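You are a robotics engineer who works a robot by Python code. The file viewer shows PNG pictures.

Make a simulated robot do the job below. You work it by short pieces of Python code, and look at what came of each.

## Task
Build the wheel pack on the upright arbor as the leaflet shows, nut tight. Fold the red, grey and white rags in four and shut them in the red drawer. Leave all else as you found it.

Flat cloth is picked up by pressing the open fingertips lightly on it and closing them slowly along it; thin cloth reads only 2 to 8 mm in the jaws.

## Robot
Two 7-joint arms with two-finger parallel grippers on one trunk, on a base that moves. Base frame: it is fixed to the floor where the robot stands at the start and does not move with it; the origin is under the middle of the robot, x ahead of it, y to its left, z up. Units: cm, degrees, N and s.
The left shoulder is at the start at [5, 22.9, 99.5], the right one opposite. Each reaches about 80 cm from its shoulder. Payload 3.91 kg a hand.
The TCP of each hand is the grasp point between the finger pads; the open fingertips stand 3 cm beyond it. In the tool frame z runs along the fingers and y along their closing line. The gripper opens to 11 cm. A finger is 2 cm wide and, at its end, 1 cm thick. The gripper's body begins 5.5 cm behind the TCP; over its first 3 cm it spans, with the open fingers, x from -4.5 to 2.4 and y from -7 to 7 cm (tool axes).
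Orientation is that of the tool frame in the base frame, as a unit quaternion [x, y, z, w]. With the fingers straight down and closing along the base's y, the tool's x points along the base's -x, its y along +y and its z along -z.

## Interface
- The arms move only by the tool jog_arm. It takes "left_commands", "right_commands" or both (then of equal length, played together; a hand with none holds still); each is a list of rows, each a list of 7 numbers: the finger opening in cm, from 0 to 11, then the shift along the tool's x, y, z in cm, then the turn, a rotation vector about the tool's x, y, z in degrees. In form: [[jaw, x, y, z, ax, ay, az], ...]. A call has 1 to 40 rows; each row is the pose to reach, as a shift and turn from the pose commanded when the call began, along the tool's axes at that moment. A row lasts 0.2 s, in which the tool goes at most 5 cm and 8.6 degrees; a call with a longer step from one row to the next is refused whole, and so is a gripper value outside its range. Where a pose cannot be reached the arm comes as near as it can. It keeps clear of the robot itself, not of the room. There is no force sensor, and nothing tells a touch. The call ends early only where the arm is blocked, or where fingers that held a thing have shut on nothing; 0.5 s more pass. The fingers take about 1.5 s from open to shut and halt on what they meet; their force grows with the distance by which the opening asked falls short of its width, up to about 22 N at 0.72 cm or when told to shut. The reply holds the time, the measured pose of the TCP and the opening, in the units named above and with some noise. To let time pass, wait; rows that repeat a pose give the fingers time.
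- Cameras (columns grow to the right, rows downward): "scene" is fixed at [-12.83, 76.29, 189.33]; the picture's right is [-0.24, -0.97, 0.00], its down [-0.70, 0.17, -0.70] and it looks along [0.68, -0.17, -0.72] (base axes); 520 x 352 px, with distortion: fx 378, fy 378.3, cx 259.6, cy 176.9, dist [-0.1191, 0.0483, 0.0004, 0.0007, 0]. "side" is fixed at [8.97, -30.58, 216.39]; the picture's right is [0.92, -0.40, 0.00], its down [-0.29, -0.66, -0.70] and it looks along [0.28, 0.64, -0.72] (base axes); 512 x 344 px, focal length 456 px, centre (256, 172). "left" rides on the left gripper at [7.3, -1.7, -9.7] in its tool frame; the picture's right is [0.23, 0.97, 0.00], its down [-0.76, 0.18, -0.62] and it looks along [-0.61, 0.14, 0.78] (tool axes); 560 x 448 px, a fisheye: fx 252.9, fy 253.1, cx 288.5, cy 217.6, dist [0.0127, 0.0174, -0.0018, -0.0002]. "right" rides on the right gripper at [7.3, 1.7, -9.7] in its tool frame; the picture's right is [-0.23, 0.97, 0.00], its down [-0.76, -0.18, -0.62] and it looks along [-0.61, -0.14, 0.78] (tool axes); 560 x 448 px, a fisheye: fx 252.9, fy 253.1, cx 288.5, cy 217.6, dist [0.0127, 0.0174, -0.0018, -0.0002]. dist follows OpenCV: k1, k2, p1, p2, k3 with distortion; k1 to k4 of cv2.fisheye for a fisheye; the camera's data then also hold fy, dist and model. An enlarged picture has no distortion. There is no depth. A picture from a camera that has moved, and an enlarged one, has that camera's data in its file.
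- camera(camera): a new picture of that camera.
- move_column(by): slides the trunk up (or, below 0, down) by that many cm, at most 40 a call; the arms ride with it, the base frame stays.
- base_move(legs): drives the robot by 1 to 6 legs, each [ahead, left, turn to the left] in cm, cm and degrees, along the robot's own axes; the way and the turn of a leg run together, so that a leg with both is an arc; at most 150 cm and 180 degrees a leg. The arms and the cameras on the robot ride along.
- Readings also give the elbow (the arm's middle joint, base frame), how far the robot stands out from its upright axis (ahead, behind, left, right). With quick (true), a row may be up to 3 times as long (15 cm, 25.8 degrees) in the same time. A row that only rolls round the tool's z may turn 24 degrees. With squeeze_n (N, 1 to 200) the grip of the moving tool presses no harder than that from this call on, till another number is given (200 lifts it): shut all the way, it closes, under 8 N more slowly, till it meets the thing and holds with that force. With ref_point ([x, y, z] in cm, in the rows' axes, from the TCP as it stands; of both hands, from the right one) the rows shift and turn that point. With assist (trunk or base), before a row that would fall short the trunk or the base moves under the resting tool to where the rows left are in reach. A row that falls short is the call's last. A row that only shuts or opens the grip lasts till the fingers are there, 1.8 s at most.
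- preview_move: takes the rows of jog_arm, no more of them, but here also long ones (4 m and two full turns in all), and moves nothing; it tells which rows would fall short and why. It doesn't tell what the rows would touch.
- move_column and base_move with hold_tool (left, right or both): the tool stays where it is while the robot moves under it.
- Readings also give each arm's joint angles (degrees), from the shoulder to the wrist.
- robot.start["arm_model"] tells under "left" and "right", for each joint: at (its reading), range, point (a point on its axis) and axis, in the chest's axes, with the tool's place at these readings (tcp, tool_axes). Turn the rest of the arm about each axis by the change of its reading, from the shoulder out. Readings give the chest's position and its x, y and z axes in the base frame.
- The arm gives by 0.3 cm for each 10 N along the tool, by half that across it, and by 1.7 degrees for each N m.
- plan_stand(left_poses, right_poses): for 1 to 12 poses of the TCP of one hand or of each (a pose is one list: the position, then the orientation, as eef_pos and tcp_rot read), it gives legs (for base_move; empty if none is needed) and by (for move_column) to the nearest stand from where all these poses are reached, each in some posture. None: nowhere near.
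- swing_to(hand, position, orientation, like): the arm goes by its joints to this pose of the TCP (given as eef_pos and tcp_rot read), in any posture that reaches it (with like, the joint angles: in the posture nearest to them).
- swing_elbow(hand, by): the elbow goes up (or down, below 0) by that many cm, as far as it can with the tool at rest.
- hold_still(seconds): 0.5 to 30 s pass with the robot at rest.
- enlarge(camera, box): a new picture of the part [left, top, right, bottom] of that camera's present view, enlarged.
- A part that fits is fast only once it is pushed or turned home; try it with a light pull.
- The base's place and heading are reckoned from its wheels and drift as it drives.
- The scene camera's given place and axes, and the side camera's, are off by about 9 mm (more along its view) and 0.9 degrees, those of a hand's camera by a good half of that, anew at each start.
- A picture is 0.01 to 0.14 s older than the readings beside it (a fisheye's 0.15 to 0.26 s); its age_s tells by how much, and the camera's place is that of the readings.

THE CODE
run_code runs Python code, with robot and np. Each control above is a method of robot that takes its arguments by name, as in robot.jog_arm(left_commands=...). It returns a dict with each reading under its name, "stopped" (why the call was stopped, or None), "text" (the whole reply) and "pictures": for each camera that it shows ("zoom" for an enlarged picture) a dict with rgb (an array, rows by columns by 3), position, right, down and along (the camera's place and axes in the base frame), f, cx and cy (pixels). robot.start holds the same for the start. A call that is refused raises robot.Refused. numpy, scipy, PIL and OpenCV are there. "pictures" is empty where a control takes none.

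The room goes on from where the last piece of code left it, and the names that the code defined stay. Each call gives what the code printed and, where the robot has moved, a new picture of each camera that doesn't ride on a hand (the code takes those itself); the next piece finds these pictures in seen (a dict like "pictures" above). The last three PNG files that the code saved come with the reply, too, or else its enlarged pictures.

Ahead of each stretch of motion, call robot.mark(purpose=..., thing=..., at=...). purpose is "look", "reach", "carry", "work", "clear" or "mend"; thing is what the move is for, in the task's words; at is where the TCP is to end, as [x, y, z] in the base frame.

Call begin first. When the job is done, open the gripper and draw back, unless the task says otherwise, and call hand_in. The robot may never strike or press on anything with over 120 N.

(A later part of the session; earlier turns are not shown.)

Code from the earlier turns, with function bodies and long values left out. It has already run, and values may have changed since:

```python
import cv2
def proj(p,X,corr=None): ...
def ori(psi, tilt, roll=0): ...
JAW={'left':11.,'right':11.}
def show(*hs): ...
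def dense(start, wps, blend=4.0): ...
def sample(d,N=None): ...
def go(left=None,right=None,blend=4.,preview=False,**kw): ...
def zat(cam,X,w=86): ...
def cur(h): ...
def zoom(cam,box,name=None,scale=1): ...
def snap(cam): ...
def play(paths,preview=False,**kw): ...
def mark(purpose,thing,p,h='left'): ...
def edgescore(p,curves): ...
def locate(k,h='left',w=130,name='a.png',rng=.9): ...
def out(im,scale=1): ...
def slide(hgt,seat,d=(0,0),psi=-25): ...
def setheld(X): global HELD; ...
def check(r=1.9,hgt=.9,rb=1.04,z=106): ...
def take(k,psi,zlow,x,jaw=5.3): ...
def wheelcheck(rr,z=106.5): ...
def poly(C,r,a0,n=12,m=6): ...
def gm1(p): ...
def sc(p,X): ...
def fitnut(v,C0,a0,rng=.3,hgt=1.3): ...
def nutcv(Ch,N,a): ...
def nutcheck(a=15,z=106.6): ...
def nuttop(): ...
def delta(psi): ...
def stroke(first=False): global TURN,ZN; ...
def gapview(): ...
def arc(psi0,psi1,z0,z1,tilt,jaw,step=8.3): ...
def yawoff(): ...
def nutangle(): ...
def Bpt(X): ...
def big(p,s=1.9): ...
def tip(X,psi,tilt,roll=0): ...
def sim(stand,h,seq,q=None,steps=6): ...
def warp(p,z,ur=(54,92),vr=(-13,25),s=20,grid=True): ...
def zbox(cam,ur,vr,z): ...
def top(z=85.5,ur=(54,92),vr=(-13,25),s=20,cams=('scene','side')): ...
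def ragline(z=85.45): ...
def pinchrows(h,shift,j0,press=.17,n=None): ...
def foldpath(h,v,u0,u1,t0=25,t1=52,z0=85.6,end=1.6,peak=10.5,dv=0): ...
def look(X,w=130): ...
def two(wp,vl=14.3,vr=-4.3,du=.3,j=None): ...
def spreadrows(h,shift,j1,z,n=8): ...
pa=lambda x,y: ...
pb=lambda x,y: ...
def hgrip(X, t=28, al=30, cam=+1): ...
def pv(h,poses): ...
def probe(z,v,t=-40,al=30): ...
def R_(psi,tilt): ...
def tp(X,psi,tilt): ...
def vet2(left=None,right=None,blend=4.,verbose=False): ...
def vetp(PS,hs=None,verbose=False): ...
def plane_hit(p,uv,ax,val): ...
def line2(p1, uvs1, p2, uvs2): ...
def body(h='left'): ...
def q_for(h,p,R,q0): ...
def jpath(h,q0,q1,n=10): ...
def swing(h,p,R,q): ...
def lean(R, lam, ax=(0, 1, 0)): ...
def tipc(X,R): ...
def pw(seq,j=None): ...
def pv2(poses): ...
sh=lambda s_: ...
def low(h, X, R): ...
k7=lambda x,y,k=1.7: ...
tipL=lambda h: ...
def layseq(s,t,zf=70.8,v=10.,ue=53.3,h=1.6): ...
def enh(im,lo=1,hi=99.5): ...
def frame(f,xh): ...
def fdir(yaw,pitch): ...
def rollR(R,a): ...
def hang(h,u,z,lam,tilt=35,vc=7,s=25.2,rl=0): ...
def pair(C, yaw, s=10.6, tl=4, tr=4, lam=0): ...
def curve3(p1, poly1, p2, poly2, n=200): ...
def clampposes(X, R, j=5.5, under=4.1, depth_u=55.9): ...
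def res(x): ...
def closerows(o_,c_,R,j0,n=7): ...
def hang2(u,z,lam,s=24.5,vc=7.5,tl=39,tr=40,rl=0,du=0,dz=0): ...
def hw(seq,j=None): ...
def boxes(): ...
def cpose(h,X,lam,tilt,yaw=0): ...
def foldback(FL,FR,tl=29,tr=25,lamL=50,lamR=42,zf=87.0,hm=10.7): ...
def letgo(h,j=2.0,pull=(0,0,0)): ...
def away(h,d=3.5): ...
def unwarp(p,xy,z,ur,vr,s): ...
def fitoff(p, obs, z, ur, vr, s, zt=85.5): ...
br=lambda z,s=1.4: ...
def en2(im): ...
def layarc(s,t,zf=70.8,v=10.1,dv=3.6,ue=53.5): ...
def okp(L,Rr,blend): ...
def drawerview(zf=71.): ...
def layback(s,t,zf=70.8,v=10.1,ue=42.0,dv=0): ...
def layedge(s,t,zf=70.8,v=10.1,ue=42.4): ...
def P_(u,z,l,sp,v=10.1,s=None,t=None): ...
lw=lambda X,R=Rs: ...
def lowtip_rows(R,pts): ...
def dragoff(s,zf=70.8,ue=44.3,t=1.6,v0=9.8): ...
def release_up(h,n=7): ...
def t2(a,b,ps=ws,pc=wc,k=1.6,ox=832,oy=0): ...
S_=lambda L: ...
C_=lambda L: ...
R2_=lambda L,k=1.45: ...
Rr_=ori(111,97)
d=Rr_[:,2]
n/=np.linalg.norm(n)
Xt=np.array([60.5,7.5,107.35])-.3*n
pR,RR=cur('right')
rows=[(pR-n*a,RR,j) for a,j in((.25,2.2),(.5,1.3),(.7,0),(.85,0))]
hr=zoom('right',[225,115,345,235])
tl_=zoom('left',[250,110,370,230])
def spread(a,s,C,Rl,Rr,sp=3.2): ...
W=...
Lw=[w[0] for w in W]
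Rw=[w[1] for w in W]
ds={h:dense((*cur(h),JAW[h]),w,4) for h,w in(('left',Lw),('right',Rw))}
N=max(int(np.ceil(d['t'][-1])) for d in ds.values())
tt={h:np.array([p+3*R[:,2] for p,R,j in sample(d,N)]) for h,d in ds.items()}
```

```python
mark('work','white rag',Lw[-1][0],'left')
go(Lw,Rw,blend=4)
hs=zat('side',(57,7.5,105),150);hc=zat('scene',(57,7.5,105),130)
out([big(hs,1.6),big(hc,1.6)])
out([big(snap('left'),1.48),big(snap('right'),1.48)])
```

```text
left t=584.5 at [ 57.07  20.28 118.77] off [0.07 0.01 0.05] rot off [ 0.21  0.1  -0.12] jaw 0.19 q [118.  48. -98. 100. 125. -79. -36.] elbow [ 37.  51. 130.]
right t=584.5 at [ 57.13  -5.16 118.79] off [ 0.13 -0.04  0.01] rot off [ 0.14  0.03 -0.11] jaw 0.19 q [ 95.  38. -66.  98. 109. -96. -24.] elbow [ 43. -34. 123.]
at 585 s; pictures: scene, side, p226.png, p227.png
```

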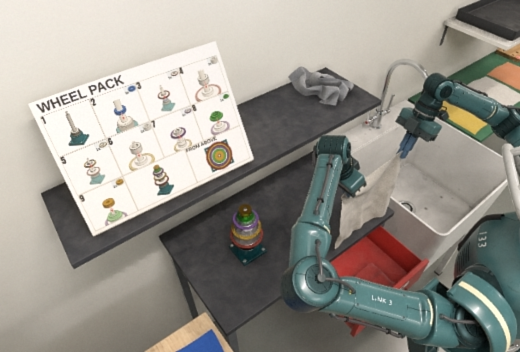

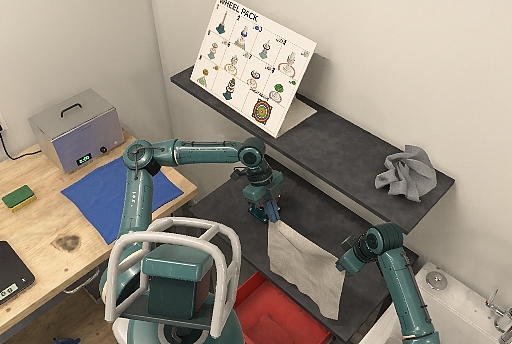

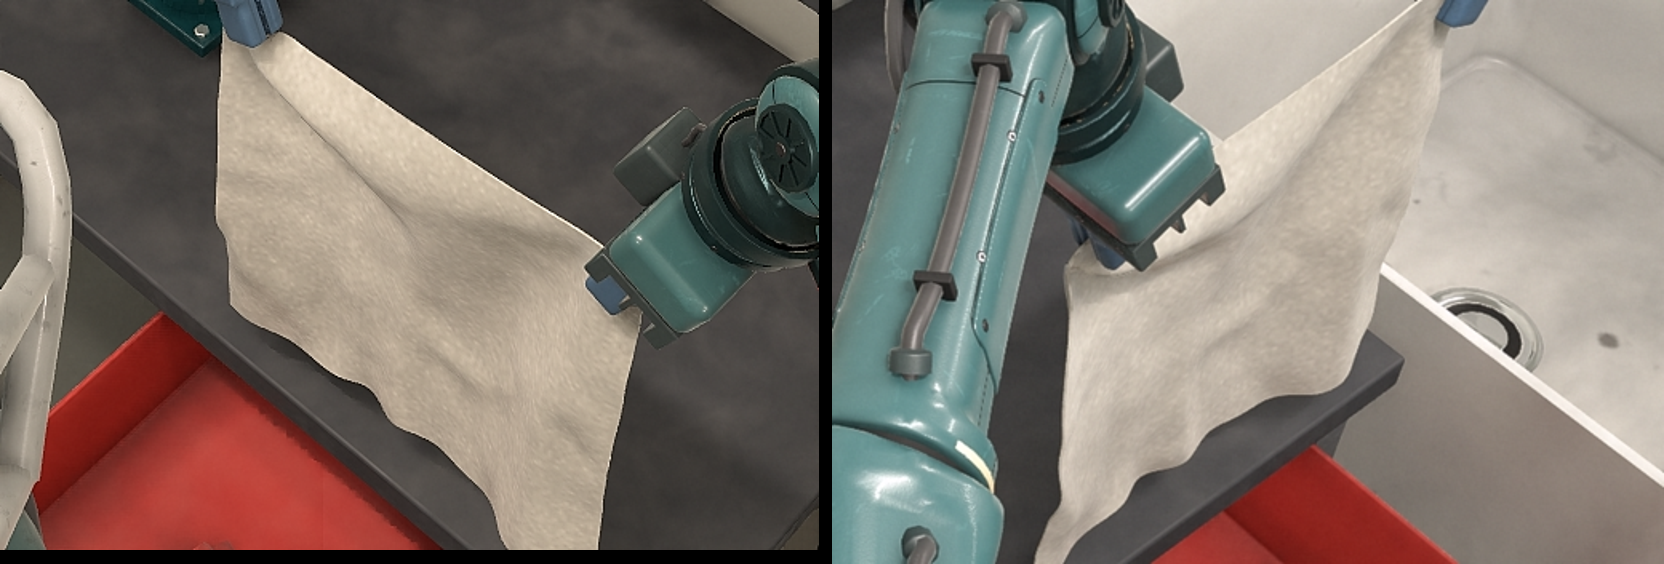

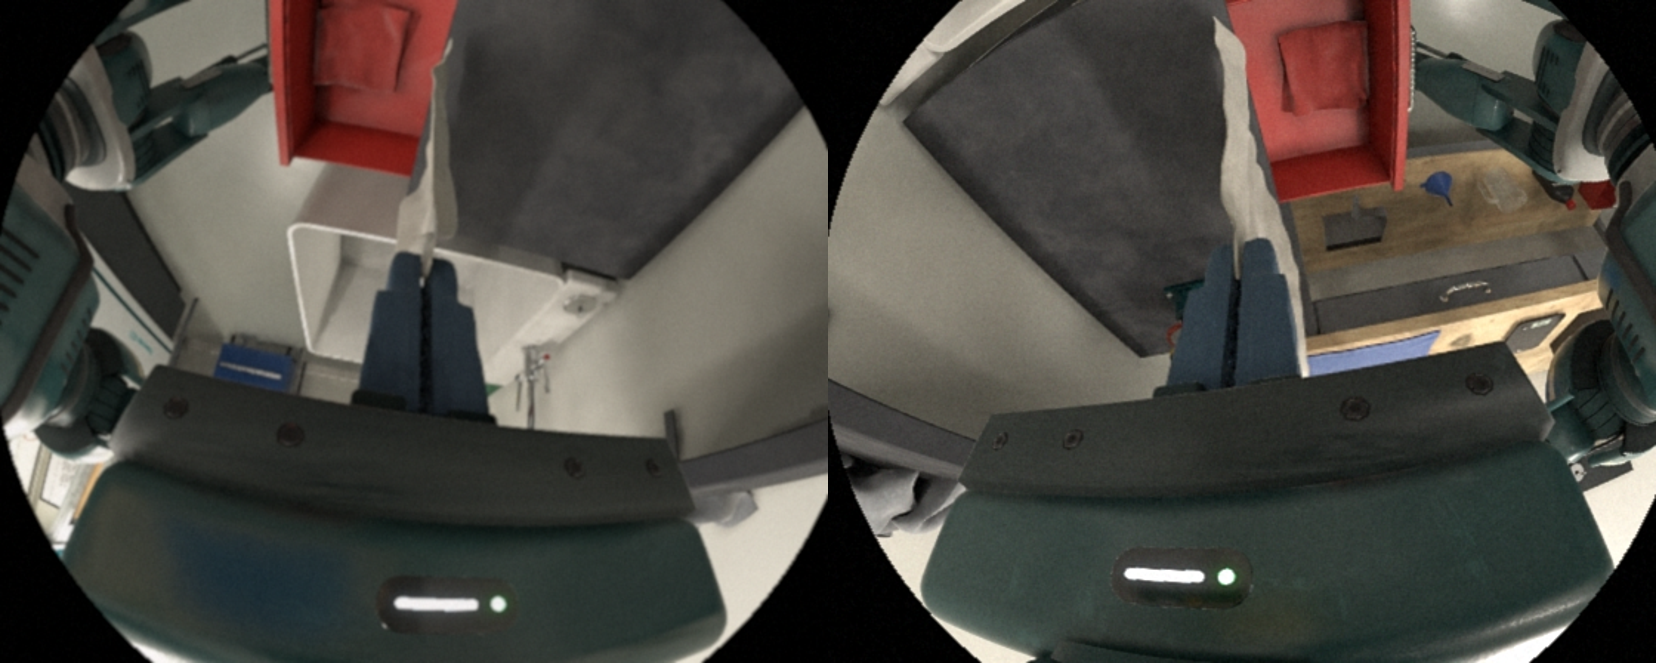

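```python
def warpv(p,u,vr,zr,s=20):
    zs=np.arange(zr[1],zr[0],-1/s);vs=np.arange(vr[1],vr[0],-1/s);Z,V_=np.meshgrid(zs,vs,indexing='ij')
    uv=proj(p,np.c_[np.full(Z.size,u),V_.ravel(),Z.ravel()]).reshape(*Z.shape,2).astype(np.float32)
    im=cv2.remap(p['rgb'],uv[...,0],uv[...,1],cv2.INTER_CUBIC);g=im.copy()
    for z in range(int(np.ceil(zr[0]/5)*5),int(zr[1])+1,5): y=int((zr[1]-z)*s);cv2.line(g,(0,y),(g.shape[1],y),(0,255,255),1);cv2.putText(im,str(z),(2,y-2),0,.45,(255,255,0),1)
    for v in range(int(np.ceil(vr[0]/5)*5),int(vr[1])+1,5): x=int((vr[1]-v)*s);cv2.line(g,(x,0),(x,g.shape[0]),(0,255,255),1);cv2.putText(im,str(v),(x+2,12),0,.45,(255,255,0),1)
    return cv2.addWeighted(im,.8,g,.2,0)
hs=zat('side',(57,7.5,103),185);hc=zat('scene',(57,7.5,103),170)
out([warpv(hs,57,(-11,26),(85,122),22),warpv(hc,57,(-11,26),(85,122),22)])
```

```text
at 585 s; pictures: p228.png
```

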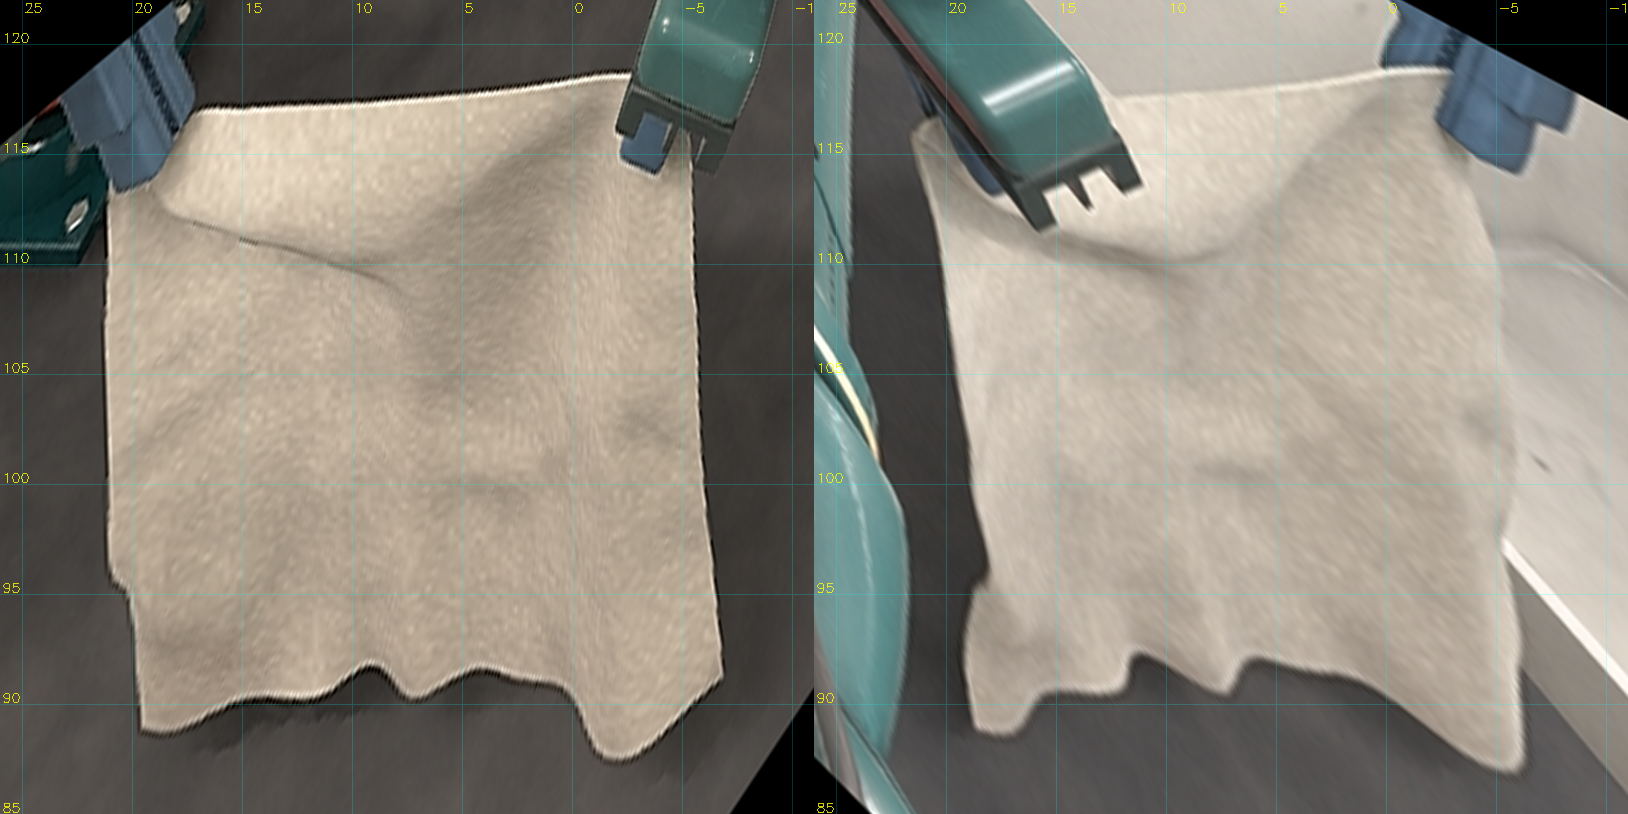

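```python
s_=23.8
seq=[(hang2(53.5,113,3,s_,7.5,24,22),2.2),(hang2(54,107.8,6,s_,7.5,22,22),2.2),(hang2(64,105,14,s_,7.5,19,22),2.6),(hang2(72,100,24,s_,7.5,16,22),2.6),(hang2(81,94.3,33,s_,7.5,14,22),2.4)]
Lw,Rw=hw(seq,0);vet2(Lw,Rw,blend=3);okp(Lw,Rw,3)
```

```text
left 18 rows {'ik': (-0.0, 17), 'arbor': (2.8, 17)} q range [  93.   29. -111.   70.   84.  -78.  -43.] [118.  55. -98. 117. 124. -39. -30.]
right 18 rows {'ik': (-0.0, 17)} q range [ 74.  27. -77.  67.  73. -95. -57.] [ 95.  46. -66. 115. 108. -51. -20.]
hand-hand 21.1 at row 17
every row is in reach
at 585 s; pictures: scene, side
```

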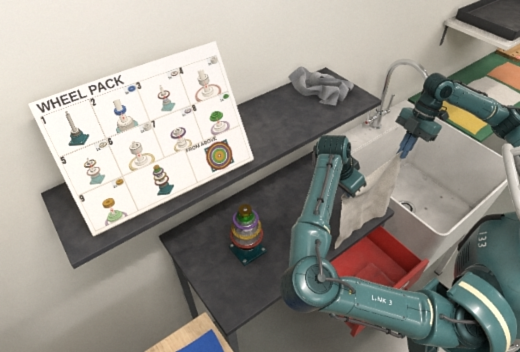

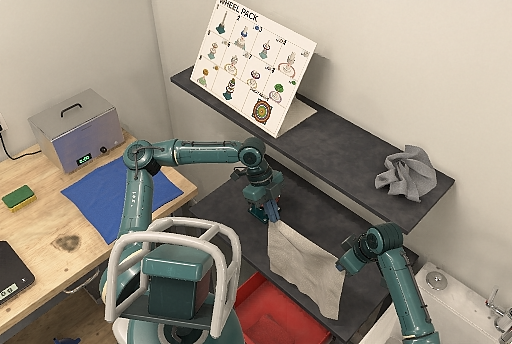

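```python
seq=[(hang2(53.5,113,3,s_,7.4,24,22),2.2),(hang2(54,107.8,6,s_,7.2,22,22),2.2),(hang2(64,105,14,s_,7.0,19,22),2.6),(hang2(72,100,24,s_,7.0,16,22),2.6),(hang2(81,94.3,33,s_,7.0,14,22),2.4)]
Lw,Rw=hw(seq,0)
mark('work','white rag',Lw[-1][0],'left')
go(Lw,Rw,blend=3)
ur=(54,86);vr=(-11,26)
ps=top(85.5,ur,vr,22)
out([big(snap('left'),1.48),big(snap('right'),1.48)])
```

```text
left t=589.4 at [79.5  19.61 96.72] off [ 0.09 -0.02 -0.02] rot off [-0.16  0.03 -0.04] jaw 0.19 q [  93.   28. -111.   70.   84.  -39.  -43.] elbow [ 46.  42. 120.]
right t=589.4 at [79.5  -5.94 96.54] off [ 0.02  0.09 -0.09] rot off [0.19 0.23 0.41] jaw 0.19 q [ 73.  27. -76.  67.  74. -51. -59.] elbow [ 45. -29. 112.]
at 589 s; pictures: scene, side, p229.png, p230.png
```

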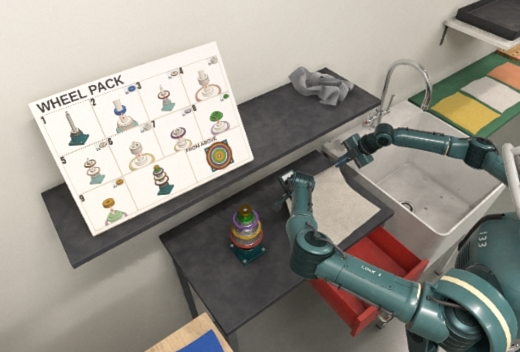

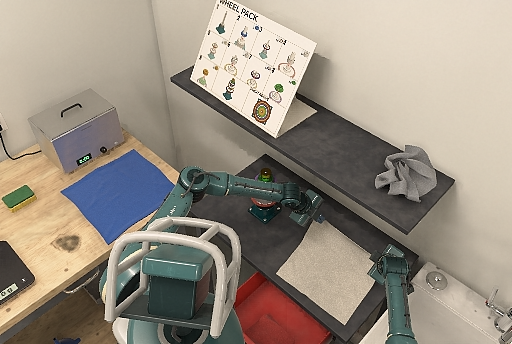

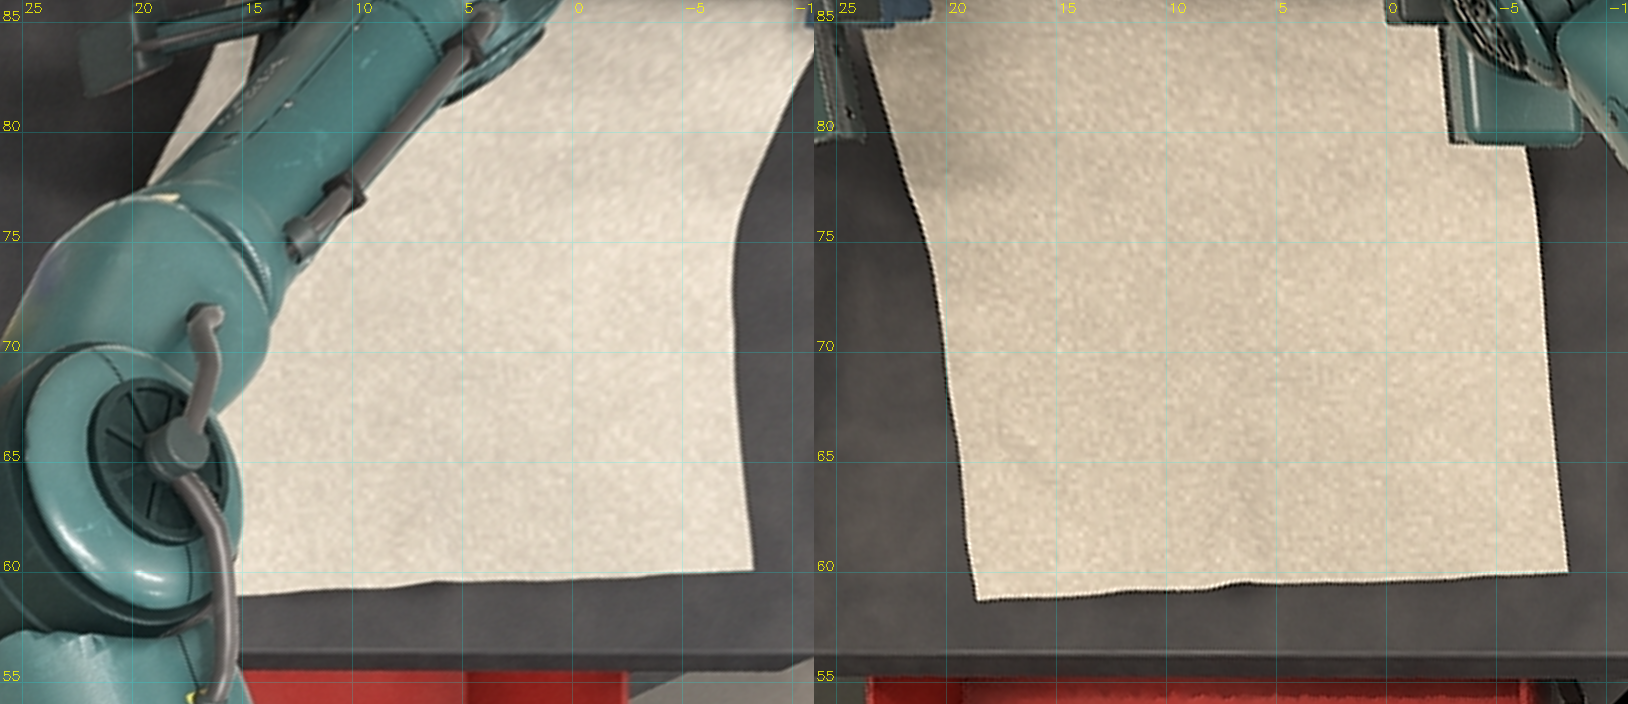

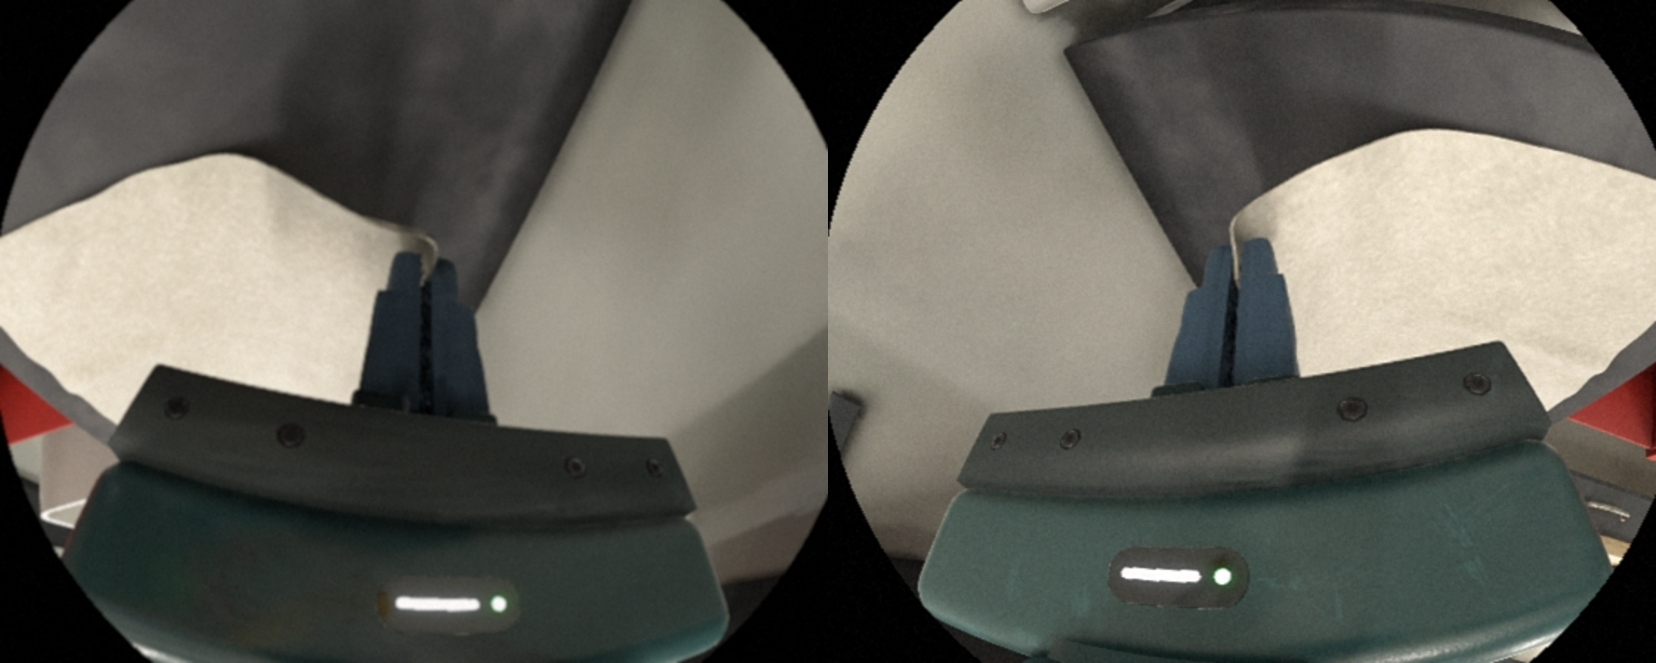

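```python
Lw,Rw=foldback((60.75,16.95),(62.05,-6.55),tl=25,tr=20,lamL=50,lamR=40)
vet2(Lw,Rw,blend=3)
if okp(Lw,Rw,3):
    mark('work','white rag',Lw[-1][0],'left')
    go(Lw,Rw,blend=3)
    ur=(54,80);vr=(-12,25)
    pl=snap('left');pr=snap('right')
    out([warp(zbox('scene',ur,vr,85.5),85.5,ur,vr,22),warp(zbox('side',ur,vr,85.5),85.5,ur,vr,22),warp(pl,85.1,ur,vr,22),warp(pr,85.4,ur,vr,22)])
    out([big(zoom('left',[150,90,400,290]),1.48),big(zoom('right',[170,90,420,290]),1.48)])
```

```text
left 14 rows {'ik': (-0.0, 13), 'arbor': (3.9, 0), 'table.f': (0.4, 13)} q range [  70.   29. -116.   73.   -3.  -46.  -39.] [  99.   50. -111.  119.   82.  -40.   19.]
right 14 rows {'ik': (-0.0, 13), 'table.f': (0.5, 13), 'sink': (2.8, 13)} q range [ 54.  29. -81.  71.  32. -56. -57.] [ 74.  52. -76. 116.  72. -47. -22.]
hand-hand 20.6 at row 2
every row is in reach
left t=592.6 at [58.68 18.09 88.81] off [ 0.08 -0.01  0.06] rot off [-0.19  0.3  -0.23] jaw 0.19 q [  69.   50. -109.  119.   -2.  -46.   17.] elbow [ 37.  52. 112.]
right t=592.6 at [60.39 -7.64 89.18] off [0.1  0.04 0.02] rot off [ 0.09  0.08 -0.03] jaw 0.19 q [ 54.  52. -81. 116.  32. -47. -22.] elbow [ 34. -39. 108.]
at 593 s; pictures: scene, side, p231.png, p232.png
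```

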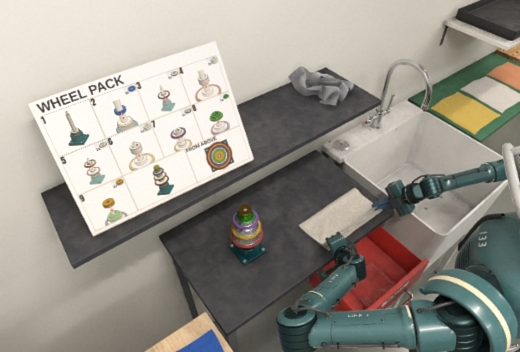

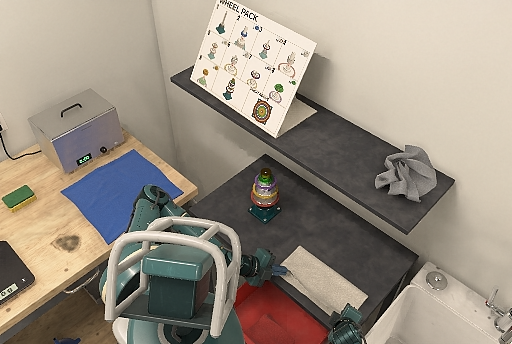

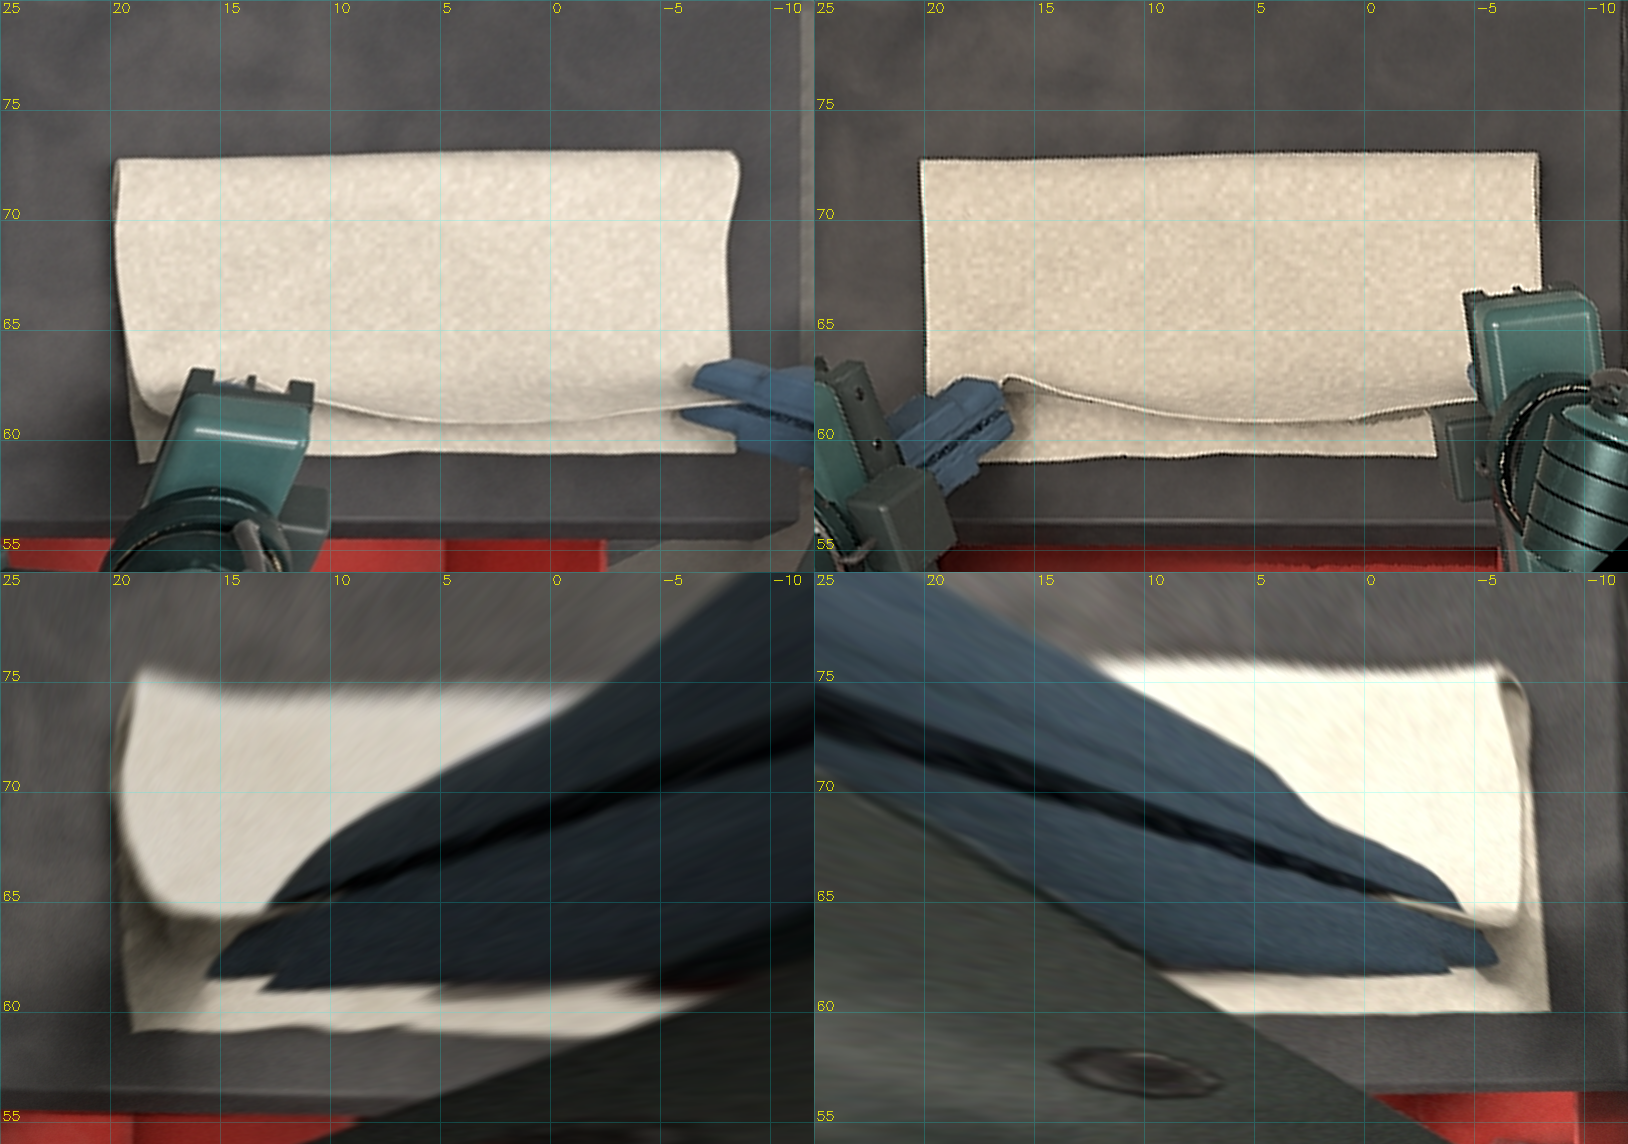

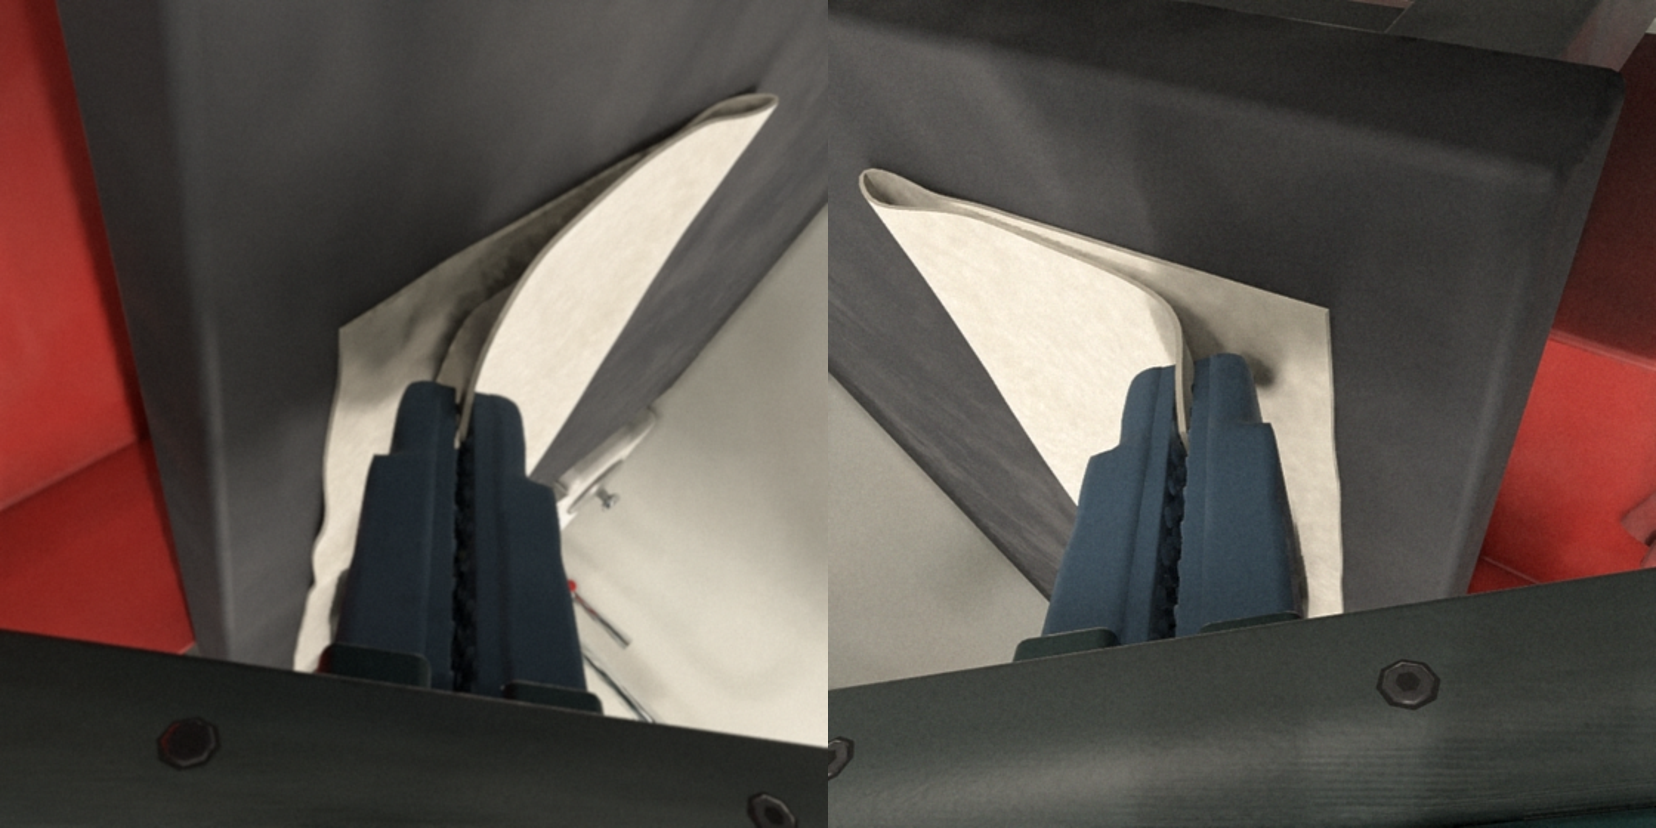

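```python
mark('clear','white rag',away('left',5)+[0,0,2],'left')
P={}
for h,pull in(('left',(-.25,.1,-.15)),('right',(-.55,-.1,-.2))):
    p,R=cur(h);r_=[(p+np.array(pull)*.6,R,0),(p+pull,R,0)]+letgo(h,2.0,pull);p2=r_[-1][0];b_=away(h,1)-p
    P[h]=r_+[(p2+b_*d,R,2.0+.15*d) for d in(.8,1.8,3,4.2)]+[(p2+b_*5+[0,0,1.2],R,3)]
vetp(P);play(P);show('left','right')
ps=top(85.5,ur,vr,22)
```

```text
left 10 rows {'ik': (-0.0, 9), 'table.f': (0.1, 2)} q range [  68.   50. -110.  120.   -4.  -49.   15.] [  71.   59. -109.  131.   -1.  -46.   17.]
right 10 rows {'ik': (-0.0, 9), 'table.f': (0.2, 2), 'sink': (2.6, 1)} q range [ 53.  52. -81. 116.  31. -49. -23.] [ 56.  61. -80. 127.  35. -47. -21.]
hand-hand 21.8 at row 0
left t=595.4 at [54.88 20.42 92.23] off [ 0.1  -0.04  0.06] rot off [-0.06  0.31 -0.1 ] jaw 2.95 q [  72.   59. -110.  131.   -1.  -49.   15.] elbow [ 34.  55. 114.]
right t=595.4 at [ 56.77 -10.14  93.05] off [ 0.07 -0.01  0.01] rot off [ 0.01  0.01 -0.07] jaw 3.05 q [ 56.  61. -80. 127.  35. -50. -22.] elbow [ 31. -42. 111.]
at 595 s; pictures: scene, side, p233.png
```

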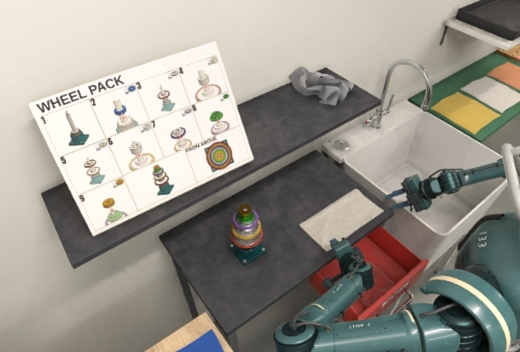

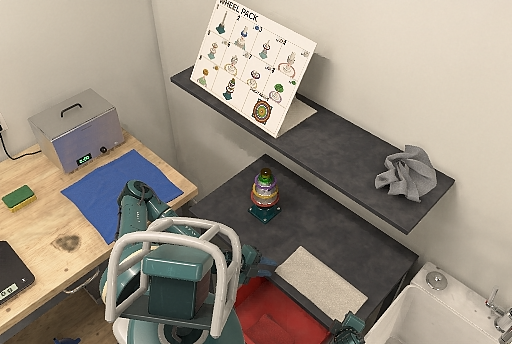

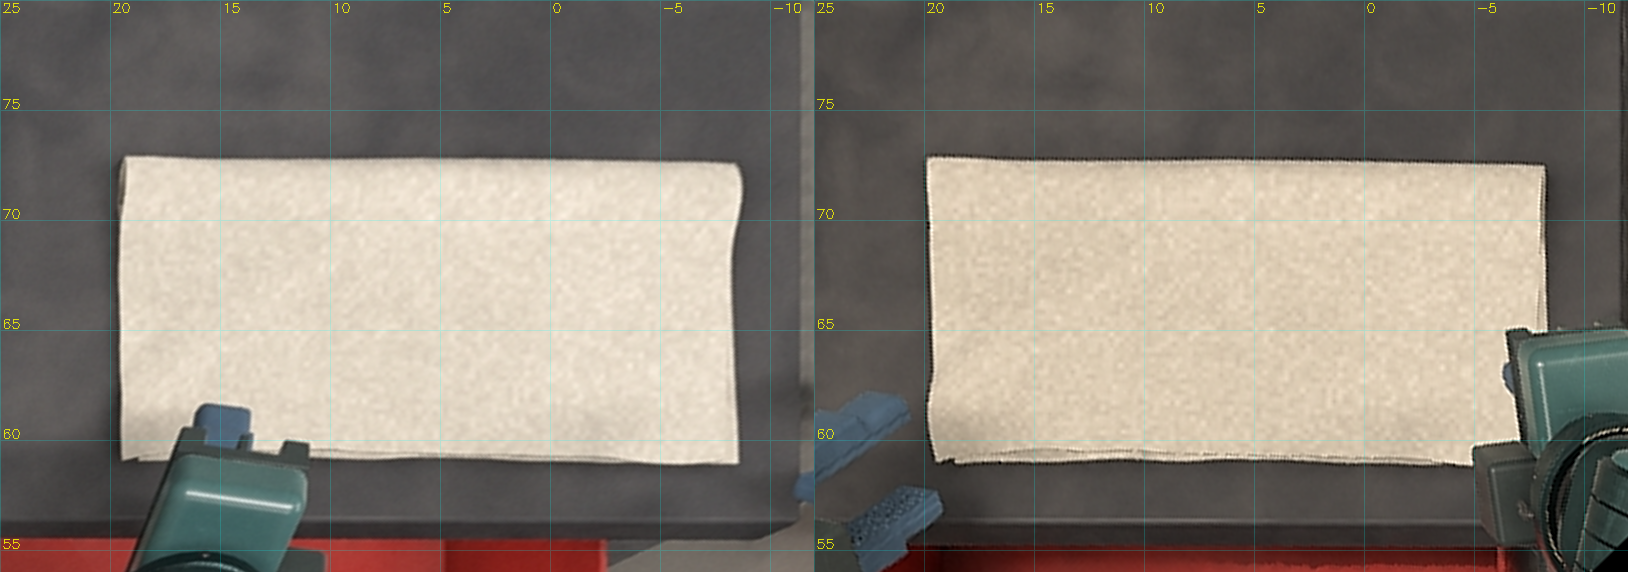

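```python
R0=ori(0,7);c0=np.array([65.9,5.6,85.42]);c1=np.array([68.3,10.1,85.42])
pL,RL=cur('left')
Rm=lean(ori(-45,12),22)
Lw=[(np.array([60,14,96.]),Rm,8,4.2),(low('left',c0+[-.3,.6,3],R0),R0,10.4,3),(low('left',c0,R0),R0,10.4,.8)]
Rc=lean(ori(90,1.6),56);pc=tipc((49,0.5,88.5),Rc)[0];Rw=[(pc,Rc,6.5,1.2)]
tw=[]
for a in(.25,.5,.75,1):
    Rk=ori(-90*a,7-2*a);tw.append((low('left',c0+(c1-c0)*a**.8,Rk),Rk,10.4,3.0))
vet2(Lw,Rw,blend=[5,1.5])
if okp(Lw,Rw,[5,1.5]):
    mark('reach','white rag',Lw[-1][0],'left')
    go(Lw,Rw,blend=[5,1.5])
    vet2(tw,None,blend=0);okp(tw,None,0)
```

```text
left 23 rows {'ik': (-0.0, 22), 'table.f': (0.1, 22)} q range [  71.    7. -110.   68.    1.  -86.   16.] [ 77.  58. -83. 131.  66. -50.  64.]
right 23 rows {'ik': (-0.0, 22), 'table.f': (3.2, 2)} q range [  38.   27.  -93.  128.  -20. -103.  -20.] [ 55.  60. -79. 136.  32. -51.  -2.]
hand-hand 6.1 at row 22
every row is in reach
left t=600.4 at [65.61  5.58 88.64] off [ 0.07 -0.02  0.12] rot off [ 0.23 -0.09 -0.21] jaw 10.39 q [ 70.   7. -84.  67.  64. -83.  62.] elbow [ 47.  31. 110.]
right t=600.4 at [46.59  0.37 90.24] off [ 0.08 -0.05  0.06] rot off [ 0.2  -0.13  0.13] jaw 6.38 q [  39.   27.  -94.  131.  -20. -103.   -2.] elbow [ 35. -29.  98.]
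left 19 rows {'ik': (-0.0, 18), 'table.f': (0.1, 0)} q range [ 70.   7. -86.  60.  65. -82. -41.] [ 74.  12. -84.  68.  79. -78.  60.]
hand-hand 6.2 at row 0
every row is in reach
at 600 s; pictures: scene, side
```

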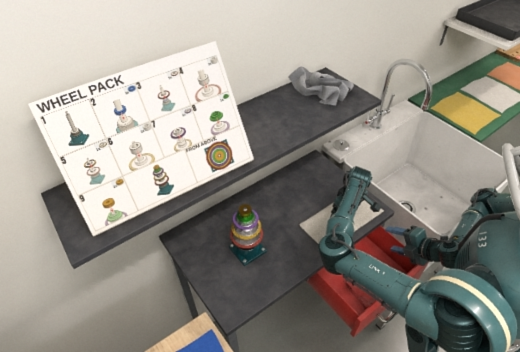

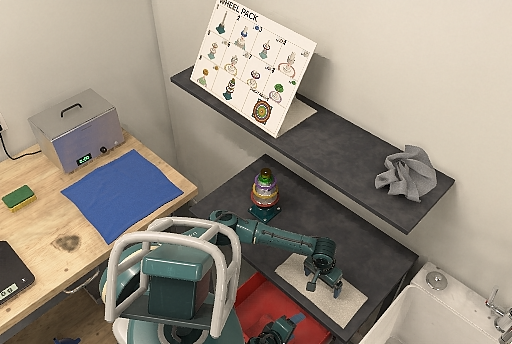

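```python
tw=[(p-[0,0,.1],R,j,s) for p,R,j,s in tw]
mark('work','white rag',tw[-1][0],'left')
pL,RL=cur('left')
go(left=[(pL-[0,0,.1],RL,None,.4)]+tw[:2],blend=0)
ur=(50,86);vr=(-12,25)
ps=top(85.5,ur,vr,22)
```

```text
left t=602.9 at [67.13  8.37 88.65] off [ 0.08 -0.04  0.24] rot off [ 0.09 -0.13 -0.03] jaw 10.37 q [ 72.  12. -85.  66.  72. -78.  11.] elbow [ 47.  34. 111.]
at 603 s; pictures: scene, side, p234.png
```

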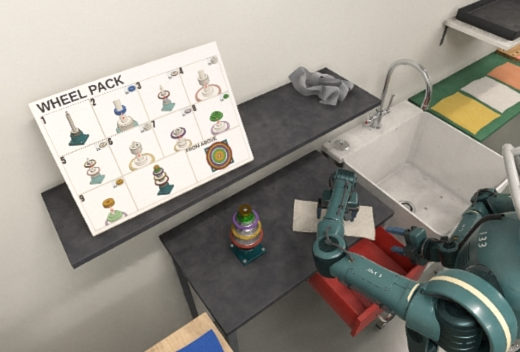

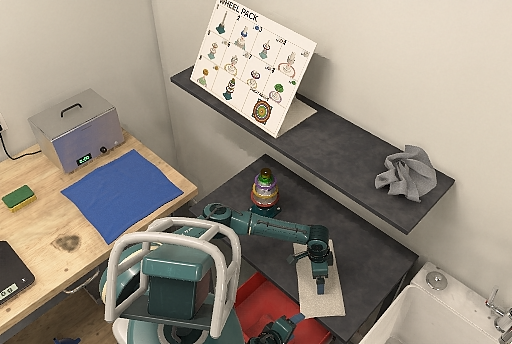

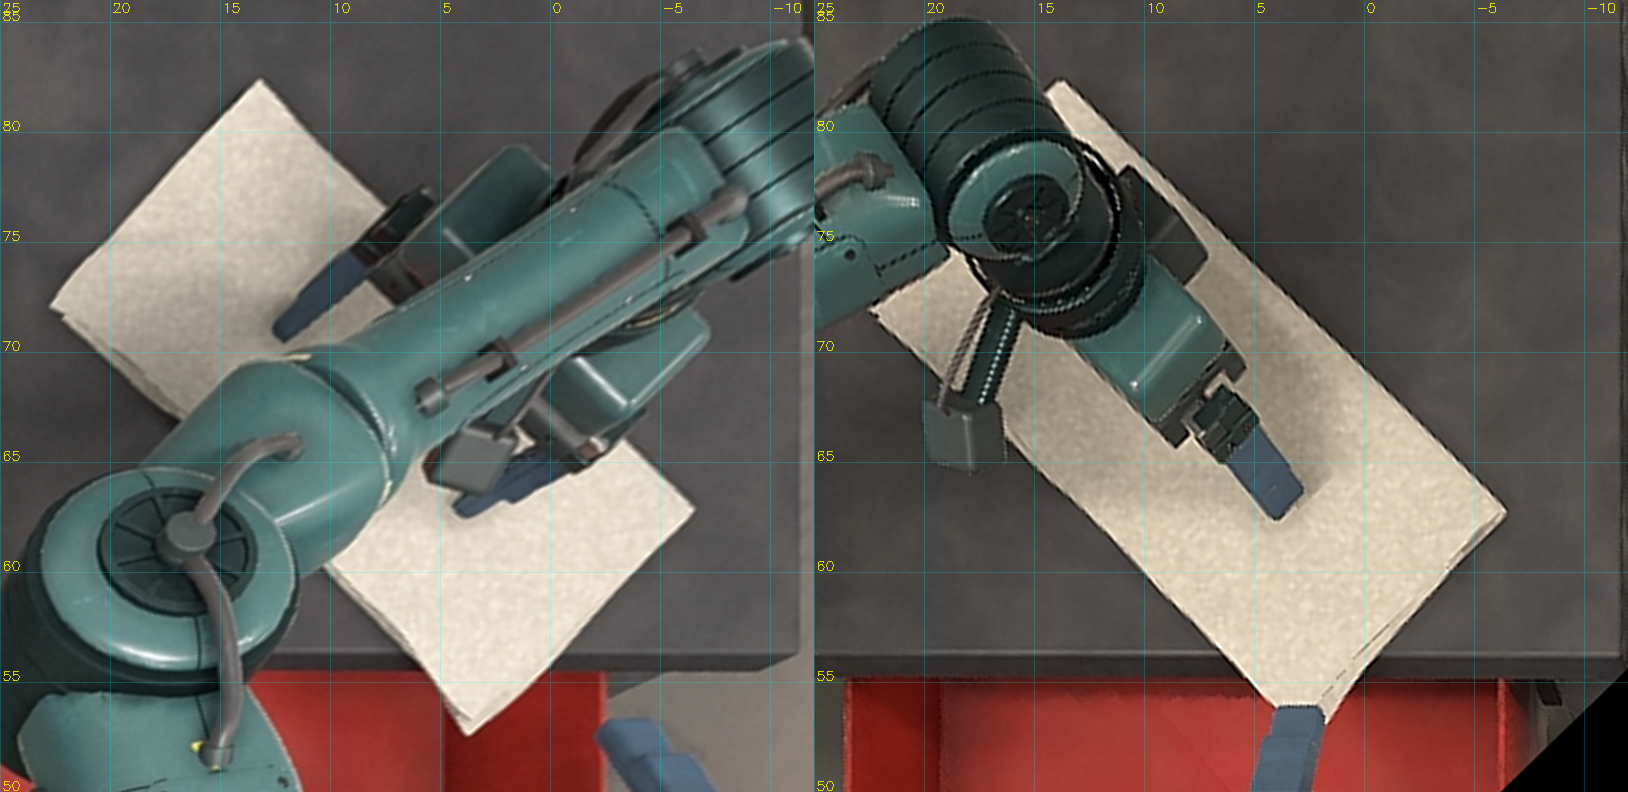

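```python
t2_=[(tw[2][0]+[-.1,0,.04],)+tw[2][1:],(tw[3][0]+[-.4,0,.04],)+tw[3][1:]]
go(left=t2_,blend=0)
ps=top(85.5,ur,vr,22)
out(big(snap('right'),1.48))
```

```text
left t=605.5 at [68.02 10.3  88.66] off [ 0.12 -0.06  0.23] rot off [-0.19 -0.2   0.03] jaw 10.37 q [ 74.  12. -86.  61.  79. -79. -40.] elbow [ 47.  34. 111.]
at 605 s; pictures: scene, side, p235.png, p236.png
```

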